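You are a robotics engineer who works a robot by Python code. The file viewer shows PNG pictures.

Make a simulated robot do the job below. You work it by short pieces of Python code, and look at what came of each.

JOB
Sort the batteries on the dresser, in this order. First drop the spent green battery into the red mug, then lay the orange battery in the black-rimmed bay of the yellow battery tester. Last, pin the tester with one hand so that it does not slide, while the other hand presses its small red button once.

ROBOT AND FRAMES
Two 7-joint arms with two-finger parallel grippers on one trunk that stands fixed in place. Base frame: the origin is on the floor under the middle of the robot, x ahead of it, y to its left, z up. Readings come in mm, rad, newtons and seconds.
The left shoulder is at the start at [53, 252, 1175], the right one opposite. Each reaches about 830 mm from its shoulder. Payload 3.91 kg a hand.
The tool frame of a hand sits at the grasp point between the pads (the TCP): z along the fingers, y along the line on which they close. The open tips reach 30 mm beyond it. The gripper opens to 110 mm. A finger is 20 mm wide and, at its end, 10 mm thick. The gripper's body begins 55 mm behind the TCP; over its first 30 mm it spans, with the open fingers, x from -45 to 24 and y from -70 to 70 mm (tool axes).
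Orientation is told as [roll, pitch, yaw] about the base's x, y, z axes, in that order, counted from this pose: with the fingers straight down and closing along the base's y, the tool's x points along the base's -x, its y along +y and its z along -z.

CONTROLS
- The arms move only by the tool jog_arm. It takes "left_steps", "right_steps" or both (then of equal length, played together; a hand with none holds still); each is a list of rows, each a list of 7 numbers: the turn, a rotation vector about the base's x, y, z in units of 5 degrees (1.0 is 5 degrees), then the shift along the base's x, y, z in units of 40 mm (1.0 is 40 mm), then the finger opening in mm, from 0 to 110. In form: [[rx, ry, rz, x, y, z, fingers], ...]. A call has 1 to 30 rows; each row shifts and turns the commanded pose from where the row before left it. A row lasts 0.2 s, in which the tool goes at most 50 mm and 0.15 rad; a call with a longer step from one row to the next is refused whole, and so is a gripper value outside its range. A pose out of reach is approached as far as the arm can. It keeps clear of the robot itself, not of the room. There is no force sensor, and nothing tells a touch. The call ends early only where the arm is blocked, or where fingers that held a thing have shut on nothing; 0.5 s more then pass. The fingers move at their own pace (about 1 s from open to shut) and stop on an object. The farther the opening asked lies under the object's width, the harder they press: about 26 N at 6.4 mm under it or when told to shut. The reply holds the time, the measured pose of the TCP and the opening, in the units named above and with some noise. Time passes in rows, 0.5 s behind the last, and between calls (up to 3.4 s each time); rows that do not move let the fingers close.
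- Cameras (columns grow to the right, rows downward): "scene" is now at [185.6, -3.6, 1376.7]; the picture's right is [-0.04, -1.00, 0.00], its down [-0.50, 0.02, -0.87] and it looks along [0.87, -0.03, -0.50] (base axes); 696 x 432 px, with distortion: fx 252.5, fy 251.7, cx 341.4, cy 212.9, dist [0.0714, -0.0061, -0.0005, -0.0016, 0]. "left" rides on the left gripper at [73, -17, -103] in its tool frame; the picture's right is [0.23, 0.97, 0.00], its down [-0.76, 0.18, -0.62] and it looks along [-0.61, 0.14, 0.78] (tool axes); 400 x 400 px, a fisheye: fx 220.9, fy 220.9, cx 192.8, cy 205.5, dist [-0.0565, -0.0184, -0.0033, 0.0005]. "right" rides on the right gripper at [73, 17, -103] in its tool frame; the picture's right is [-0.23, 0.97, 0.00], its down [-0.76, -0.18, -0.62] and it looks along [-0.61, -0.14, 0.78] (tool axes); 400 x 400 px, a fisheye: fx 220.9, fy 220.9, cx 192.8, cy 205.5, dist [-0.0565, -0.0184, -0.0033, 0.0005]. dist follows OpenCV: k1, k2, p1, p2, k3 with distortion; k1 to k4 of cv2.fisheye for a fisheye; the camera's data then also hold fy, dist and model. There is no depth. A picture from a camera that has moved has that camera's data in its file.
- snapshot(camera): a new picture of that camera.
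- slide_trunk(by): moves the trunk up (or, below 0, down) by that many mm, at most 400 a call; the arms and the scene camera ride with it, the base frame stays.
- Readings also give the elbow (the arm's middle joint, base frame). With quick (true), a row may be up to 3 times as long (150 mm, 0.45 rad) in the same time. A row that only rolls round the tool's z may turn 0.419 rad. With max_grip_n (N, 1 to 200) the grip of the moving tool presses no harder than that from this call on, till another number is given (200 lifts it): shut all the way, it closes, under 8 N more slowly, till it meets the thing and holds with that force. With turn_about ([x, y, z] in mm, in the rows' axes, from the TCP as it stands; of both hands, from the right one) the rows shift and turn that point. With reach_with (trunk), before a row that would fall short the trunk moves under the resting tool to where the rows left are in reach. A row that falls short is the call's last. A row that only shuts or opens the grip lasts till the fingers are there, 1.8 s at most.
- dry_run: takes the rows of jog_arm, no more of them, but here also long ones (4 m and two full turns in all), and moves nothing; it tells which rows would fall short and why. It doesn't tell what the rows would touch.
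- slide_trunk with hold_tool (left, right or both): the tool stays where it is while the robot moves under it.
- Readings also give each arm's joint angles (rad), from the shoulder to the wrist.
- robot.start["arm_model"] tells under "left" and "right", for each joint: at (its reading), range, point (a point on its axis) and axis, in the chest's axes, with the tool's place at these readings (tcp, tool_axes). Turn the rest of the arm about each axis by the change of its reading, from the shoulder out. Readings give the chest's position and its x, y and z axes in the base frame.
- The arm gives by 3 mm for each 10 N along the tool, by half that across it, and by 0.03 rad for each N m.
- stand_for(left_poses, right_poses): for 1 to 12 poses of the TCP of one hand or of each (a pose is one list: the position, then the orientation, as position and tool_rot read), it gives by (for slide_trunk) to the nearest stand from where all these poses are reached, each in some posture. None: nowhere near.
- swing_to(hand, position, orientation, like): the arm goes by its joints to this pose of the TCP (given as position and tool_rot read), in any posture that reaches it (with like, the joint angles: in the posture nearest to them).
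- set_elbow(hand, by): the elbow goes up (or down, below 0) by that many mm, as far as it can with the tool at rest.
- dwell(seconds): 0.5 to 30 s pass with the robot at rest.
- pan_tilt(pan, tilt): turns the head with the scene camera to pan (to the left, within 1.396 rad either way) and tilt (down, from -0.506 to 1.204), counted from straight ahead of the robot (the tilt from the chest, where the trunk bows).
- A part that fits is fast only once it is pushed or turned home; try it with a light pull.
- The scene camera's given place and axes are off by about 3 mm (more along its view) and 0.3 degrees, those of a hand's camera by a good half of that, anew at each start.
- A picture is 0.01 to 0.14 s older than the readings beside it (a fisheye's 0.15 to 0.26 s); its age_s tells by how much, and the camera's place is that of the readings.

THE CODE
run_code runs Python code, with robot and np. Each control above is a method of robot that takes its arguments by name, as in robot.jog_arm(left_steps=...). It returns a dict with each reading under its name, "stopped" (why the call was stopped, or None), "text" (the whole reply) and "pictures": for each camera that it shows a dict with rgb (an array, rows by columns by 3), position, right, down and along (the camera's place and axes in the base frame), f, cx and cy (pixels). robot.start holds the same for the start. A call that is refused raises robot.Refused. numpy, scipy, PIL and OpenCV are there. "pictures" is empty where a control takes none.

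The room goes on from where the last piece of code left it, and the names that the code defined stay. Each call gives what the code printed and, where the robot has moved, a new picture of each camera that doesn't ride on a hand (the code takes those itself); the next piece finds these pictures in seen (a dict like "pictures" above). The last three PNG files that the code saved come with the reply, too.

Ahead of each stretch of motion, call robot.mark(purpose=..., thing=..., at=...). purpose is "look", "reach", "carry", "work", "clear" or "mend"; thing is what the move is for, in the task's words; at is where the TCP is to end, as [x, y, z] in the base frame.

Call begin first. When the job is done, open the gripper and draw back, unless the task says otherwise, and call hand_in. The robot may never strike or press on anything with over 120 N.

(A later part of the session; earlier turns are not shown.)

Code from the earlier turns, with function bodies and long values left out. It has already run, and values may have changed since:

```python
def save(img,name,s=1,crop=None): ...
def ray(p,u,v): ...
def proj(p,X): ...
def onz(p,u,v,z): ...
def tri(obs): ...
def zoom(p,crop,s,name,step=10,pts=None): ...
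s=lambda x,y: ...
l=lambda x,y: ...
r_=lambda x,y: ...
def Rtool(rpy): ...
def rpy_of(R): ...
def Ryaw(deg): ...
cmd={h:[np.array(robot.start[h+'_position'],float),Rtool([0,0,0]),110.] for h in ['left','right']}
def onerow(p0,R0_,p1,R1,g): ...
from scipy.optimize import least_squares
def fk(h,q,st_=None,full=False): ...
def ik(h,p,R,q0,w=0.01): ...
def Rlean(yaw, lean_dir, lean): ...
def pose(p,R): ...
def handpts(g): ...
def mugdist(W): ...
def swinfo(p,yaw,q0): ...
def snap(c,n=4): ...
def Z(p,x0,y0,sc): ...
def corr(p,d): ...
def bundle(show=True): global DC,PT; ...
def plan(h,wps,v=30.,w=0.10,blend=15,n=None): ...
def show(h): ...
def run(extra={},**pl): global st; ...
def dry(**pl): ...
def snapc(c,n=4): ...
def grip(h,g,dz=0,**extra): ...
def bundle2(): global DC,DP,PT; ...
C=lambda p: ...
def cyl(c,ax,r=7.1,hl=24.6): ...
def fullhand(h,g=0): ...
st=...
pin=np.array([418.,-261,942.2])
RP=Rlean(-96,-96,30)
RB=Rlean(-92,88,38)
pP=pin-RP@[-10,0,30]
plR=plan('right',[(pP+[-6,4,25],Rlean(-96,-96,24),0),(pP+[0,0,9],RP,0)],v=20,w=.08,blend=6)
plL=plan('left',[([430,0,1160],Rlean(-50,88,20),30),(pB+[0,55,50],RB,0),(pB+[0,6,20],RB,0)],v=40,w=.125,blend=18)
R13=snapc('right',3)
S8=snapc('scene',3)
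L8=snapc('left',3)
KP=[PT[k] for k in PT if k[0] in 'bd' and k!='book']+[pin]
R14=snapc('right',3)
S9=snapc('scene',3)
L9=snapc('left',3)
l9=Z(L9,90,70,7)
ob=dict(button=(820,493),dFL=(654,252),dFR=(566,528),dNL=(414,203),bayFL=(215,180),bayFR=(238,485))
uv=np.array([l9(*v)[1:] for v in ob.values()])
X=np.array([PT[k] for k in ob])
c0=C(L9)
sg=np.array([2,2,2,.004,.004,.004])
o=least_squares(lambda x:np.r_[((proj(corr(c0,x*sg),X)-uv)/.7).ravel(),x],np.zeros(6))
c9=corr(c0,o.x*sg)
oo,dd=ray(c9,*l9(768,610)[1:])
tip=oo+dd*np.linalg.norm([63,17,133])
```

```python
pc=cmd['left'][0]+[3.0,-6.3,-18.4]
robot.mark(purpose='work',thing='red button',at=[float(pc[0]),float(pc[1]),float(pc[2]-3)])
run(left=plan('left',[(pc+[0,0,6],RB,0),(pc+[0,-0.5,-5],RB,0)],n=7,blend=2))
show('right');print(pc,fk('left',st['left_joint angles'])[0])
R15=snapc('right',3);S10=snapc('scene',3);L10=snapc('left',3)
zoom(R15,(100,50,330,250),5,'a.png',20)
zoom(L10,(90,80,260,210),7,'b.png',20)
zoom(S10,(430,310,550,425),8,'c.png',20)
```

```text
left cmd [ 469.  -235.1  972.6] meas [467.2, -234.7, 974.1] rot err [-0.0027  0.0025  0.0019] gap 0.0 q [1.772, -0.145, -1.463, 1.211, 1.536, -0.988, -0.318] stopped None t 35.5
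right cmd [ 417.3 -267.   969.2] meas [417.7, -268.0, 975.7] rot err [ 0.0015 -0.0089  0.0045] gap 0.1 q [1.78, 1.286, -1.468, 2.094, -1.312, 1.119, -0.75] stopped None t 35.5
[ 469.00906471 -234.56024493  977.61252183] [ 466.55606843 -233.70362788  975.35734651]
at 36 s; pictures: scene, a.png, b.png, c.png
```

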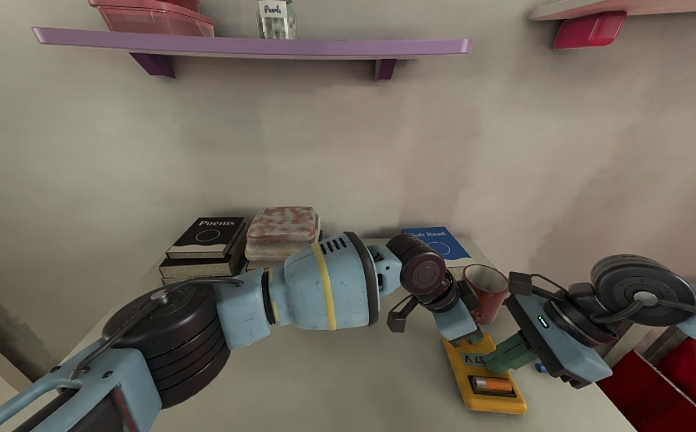

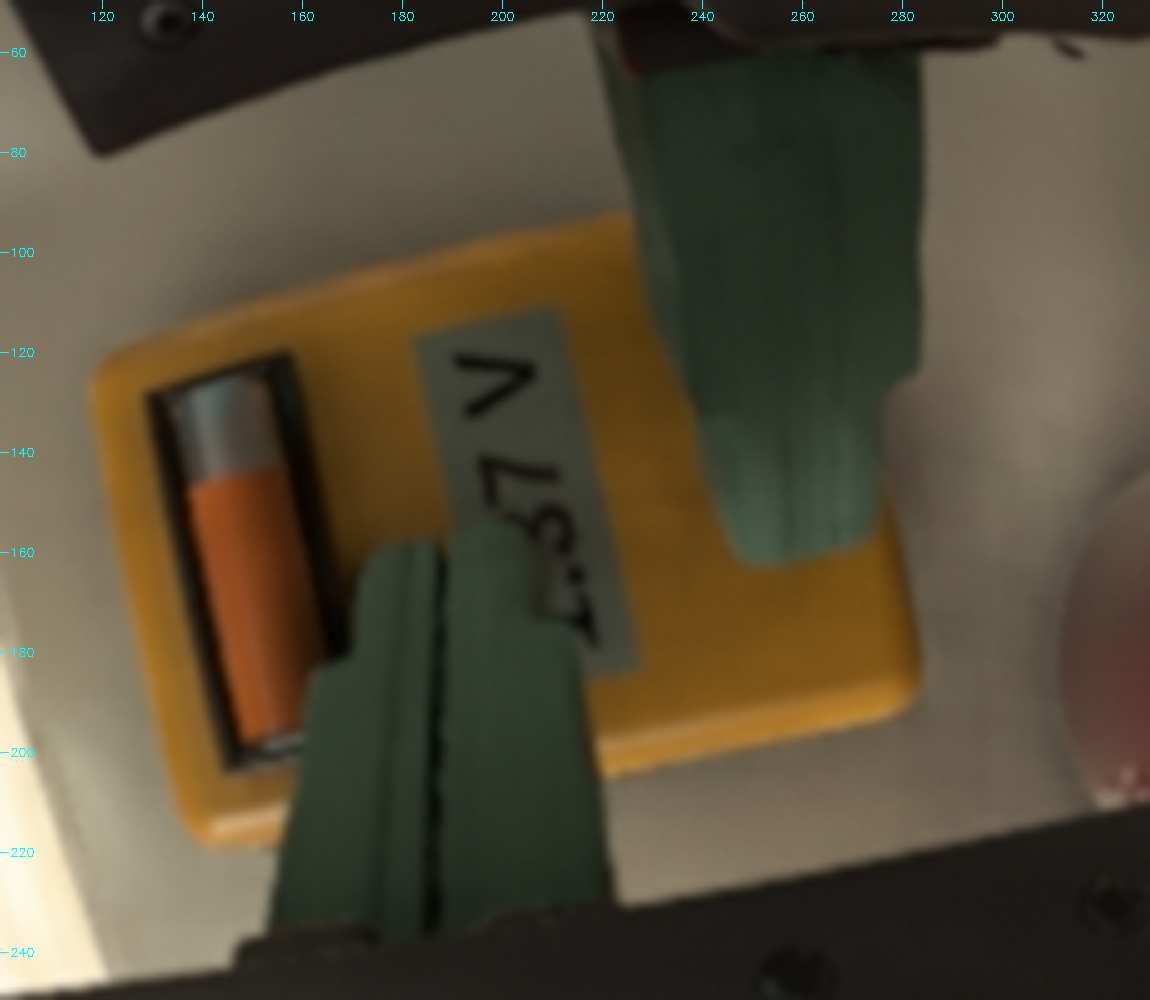

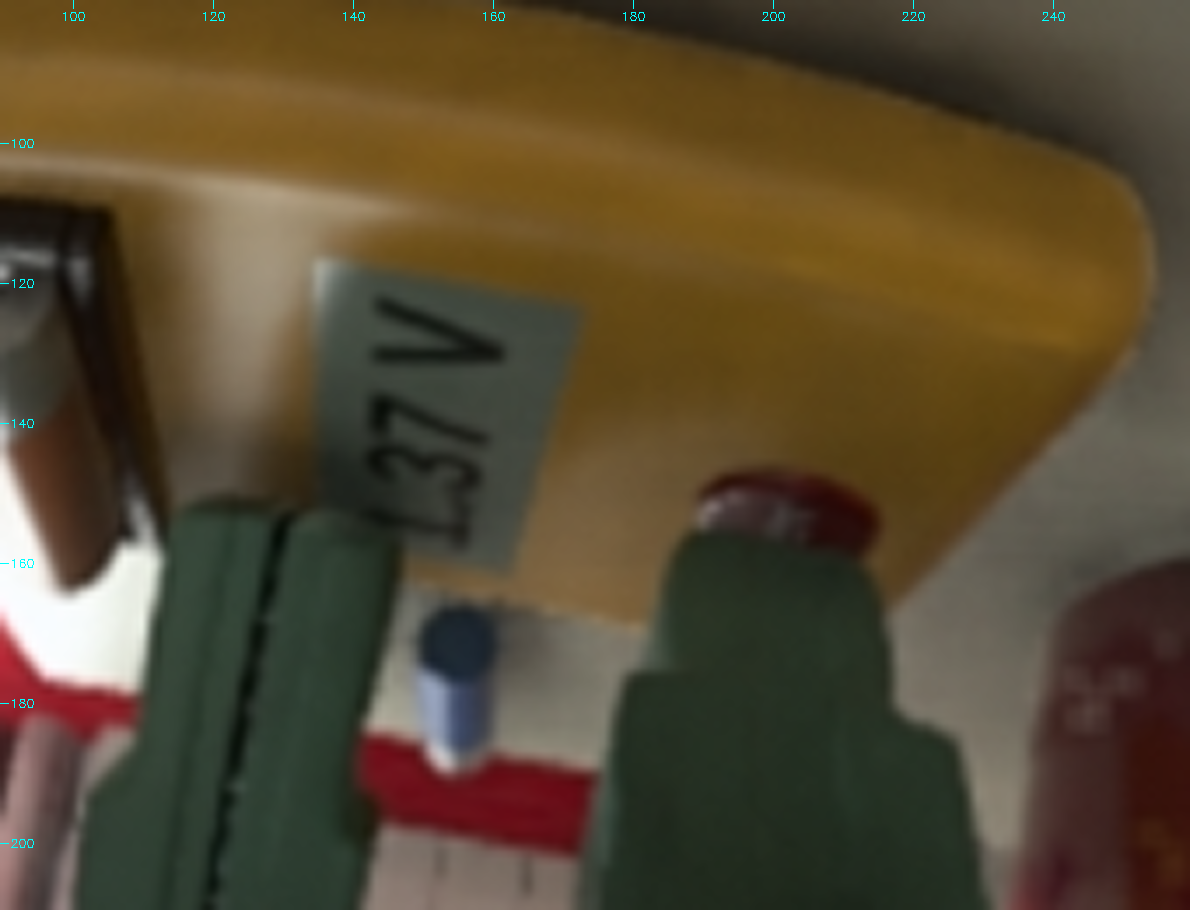

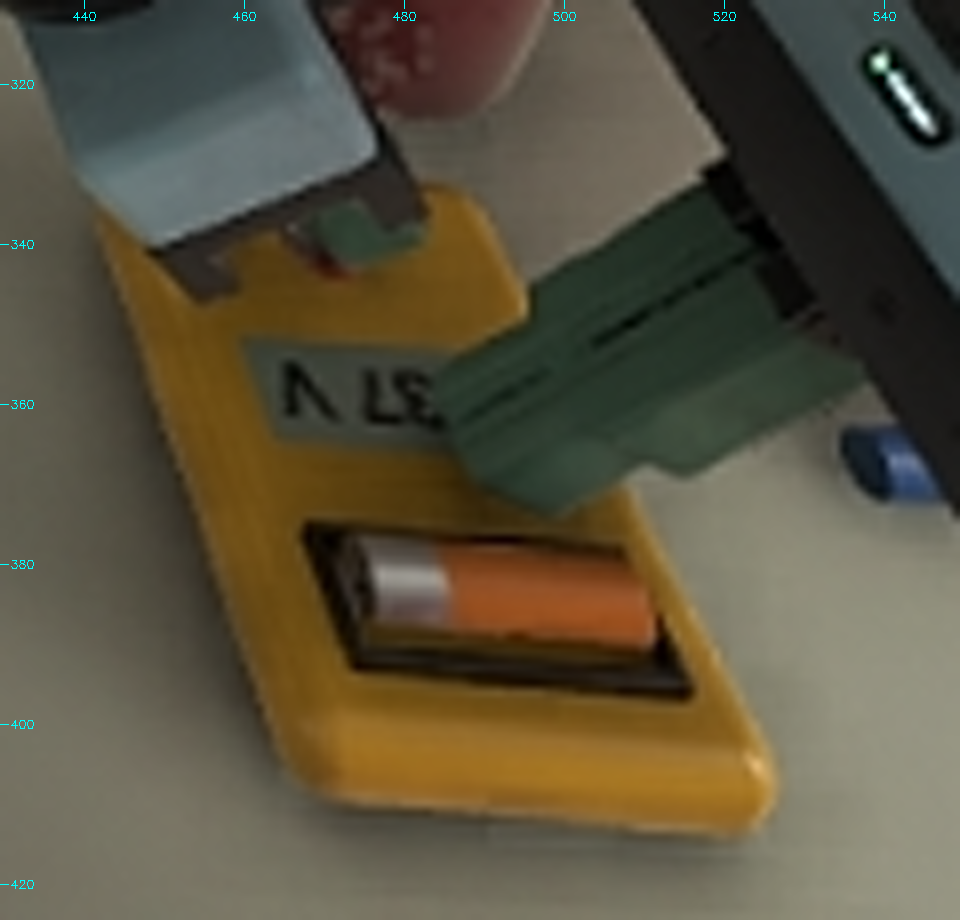

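```python
pl0=cmd['left'][0];pr0=cmd['right'][0]
plL=plan('left',[(pl0+[0,3,30],RB,0),([462,-180,1045],RB,0),([445,-80,1095],RB,110)],v=30,blend=10,n=13)
plR=plan('right',[(pr0+[0,-2,35],RP,0),([408,-288,1035],RP,0),([385,-335,1100],RP,110)],v=28,blend=10,n=9)
plR['rows']=[[0,0,0,0,0,0,0.]]*4+plR['rows']
print(plL['pp'][:6].round())
robot.mark(purpose='clear',thing='battery tester',at=[445,-80,1095])
if dry(left=plL,right=plR):
    run(left=plL,right=plR)
    R16=snapc('right',2);S11=snapc('scene',3);L11=snapc('left',2)
    zoom(R16,(0,0,400,300),3,'a.png',20)
    zoom(S11,(350,250,590,430),5,'c.png',20,proj(C(S11),KP[:-1]+[PT['mug']]))
```

```text
[[ 469. -235.  973.]
 [ 469. -235.  976.]
 [ 469. -234.  987.]
 [ 469. -229. 1002.]
 [ 467. -215. 1017.]
 [ 464. -198. 1030.]]
every row is in reach
left cmd [ 445.  -80. 1095.] meas [443.8, -82.0, 1094.9] rot err [ 0.0001 -0.0024  0.0005] gap 109.9 q [1.922, 0.312, -1.3, 1.758, 1.679, -1.176, -0.175] stopped None t 38.6
right cmd [ 385. -335. 1100.] meas [385.3, -335.2, 1100.3] rot err [-0.0024  0.002   0.0005] gap 110.1 q [2.004, 1.463, -1.312, 2.072, -1.042, 1.464, -0.808] stopped None t 38.6
at 39 s; pictures: scene, a.png, c.png
```

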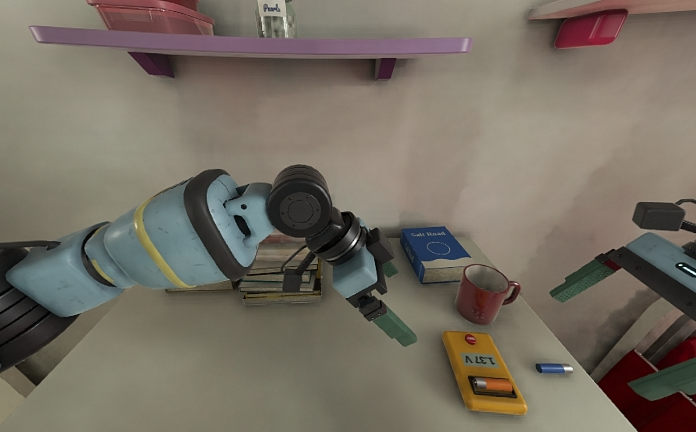

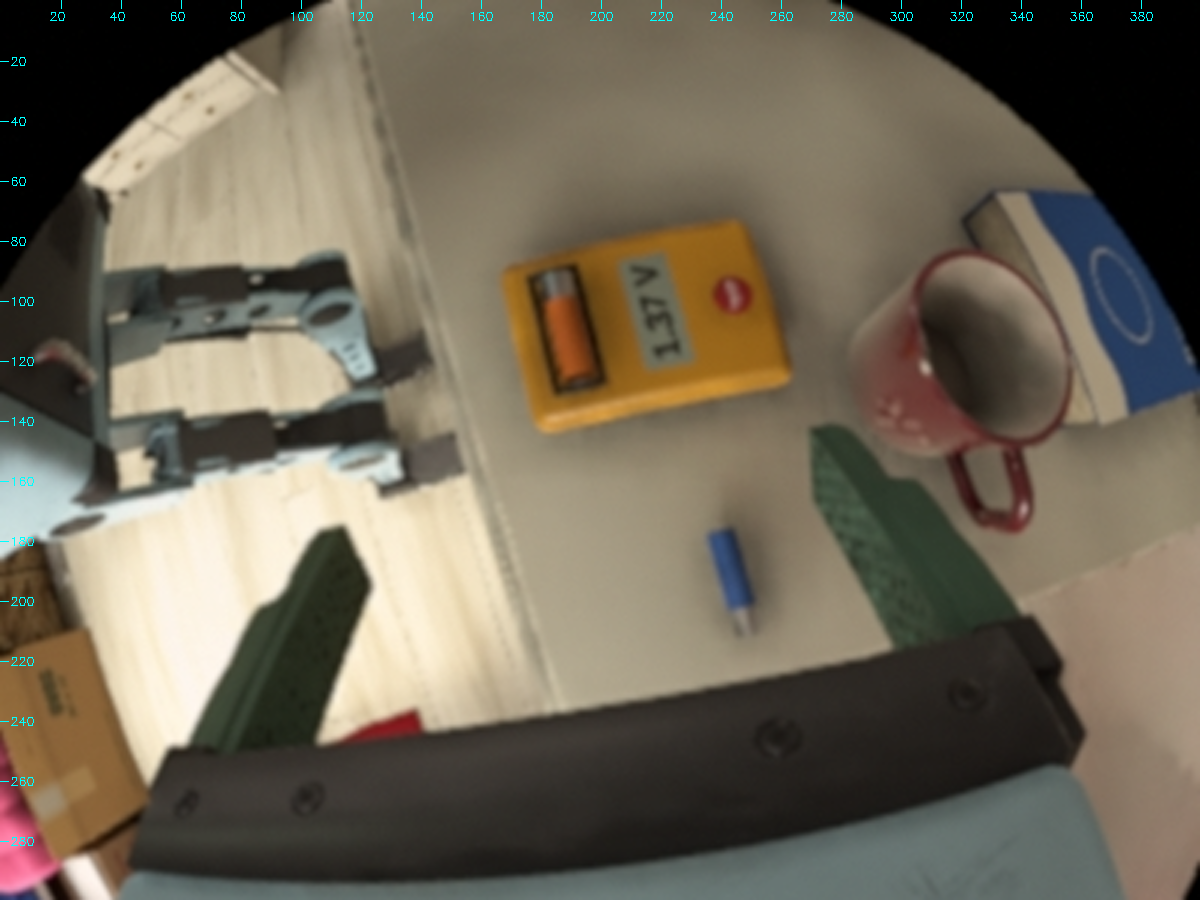

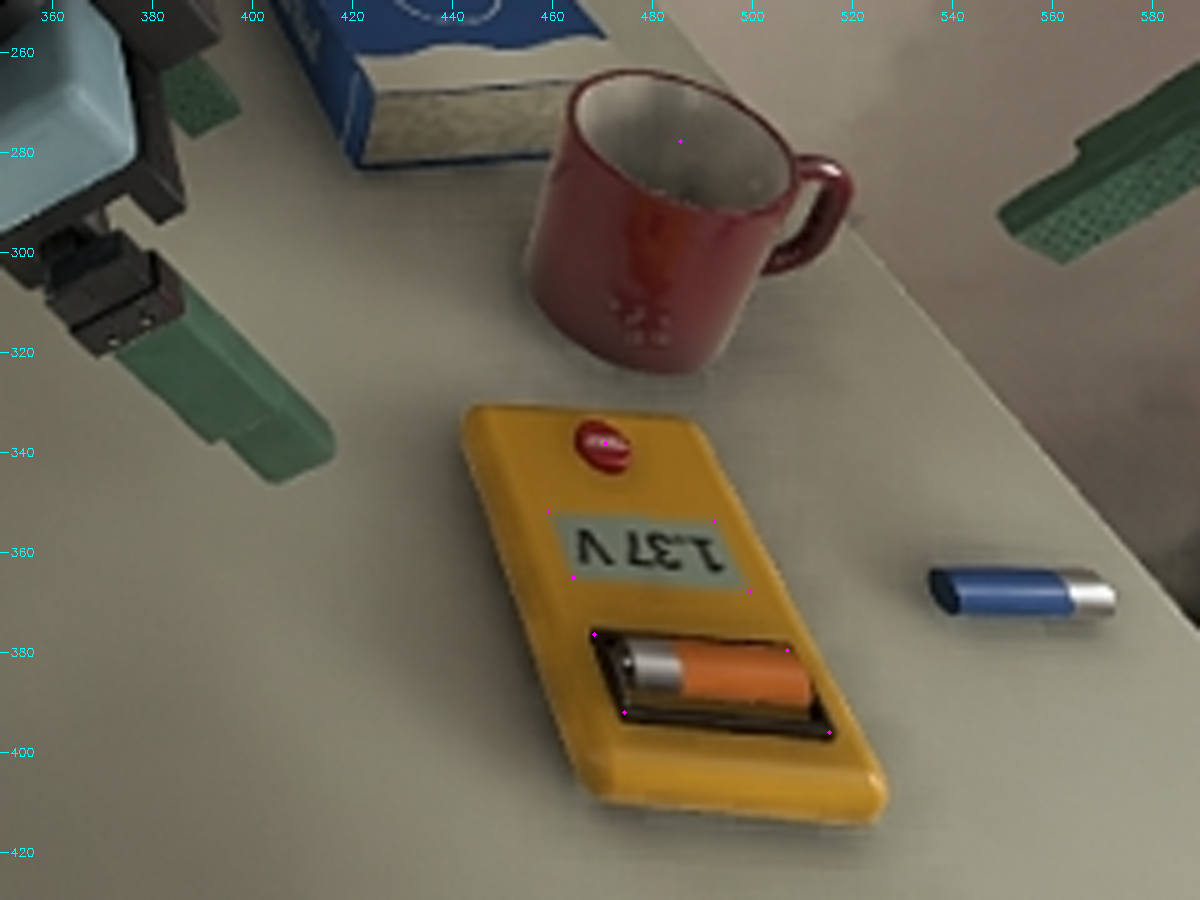

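Request:
hand_in()

```text
Handed in.
```

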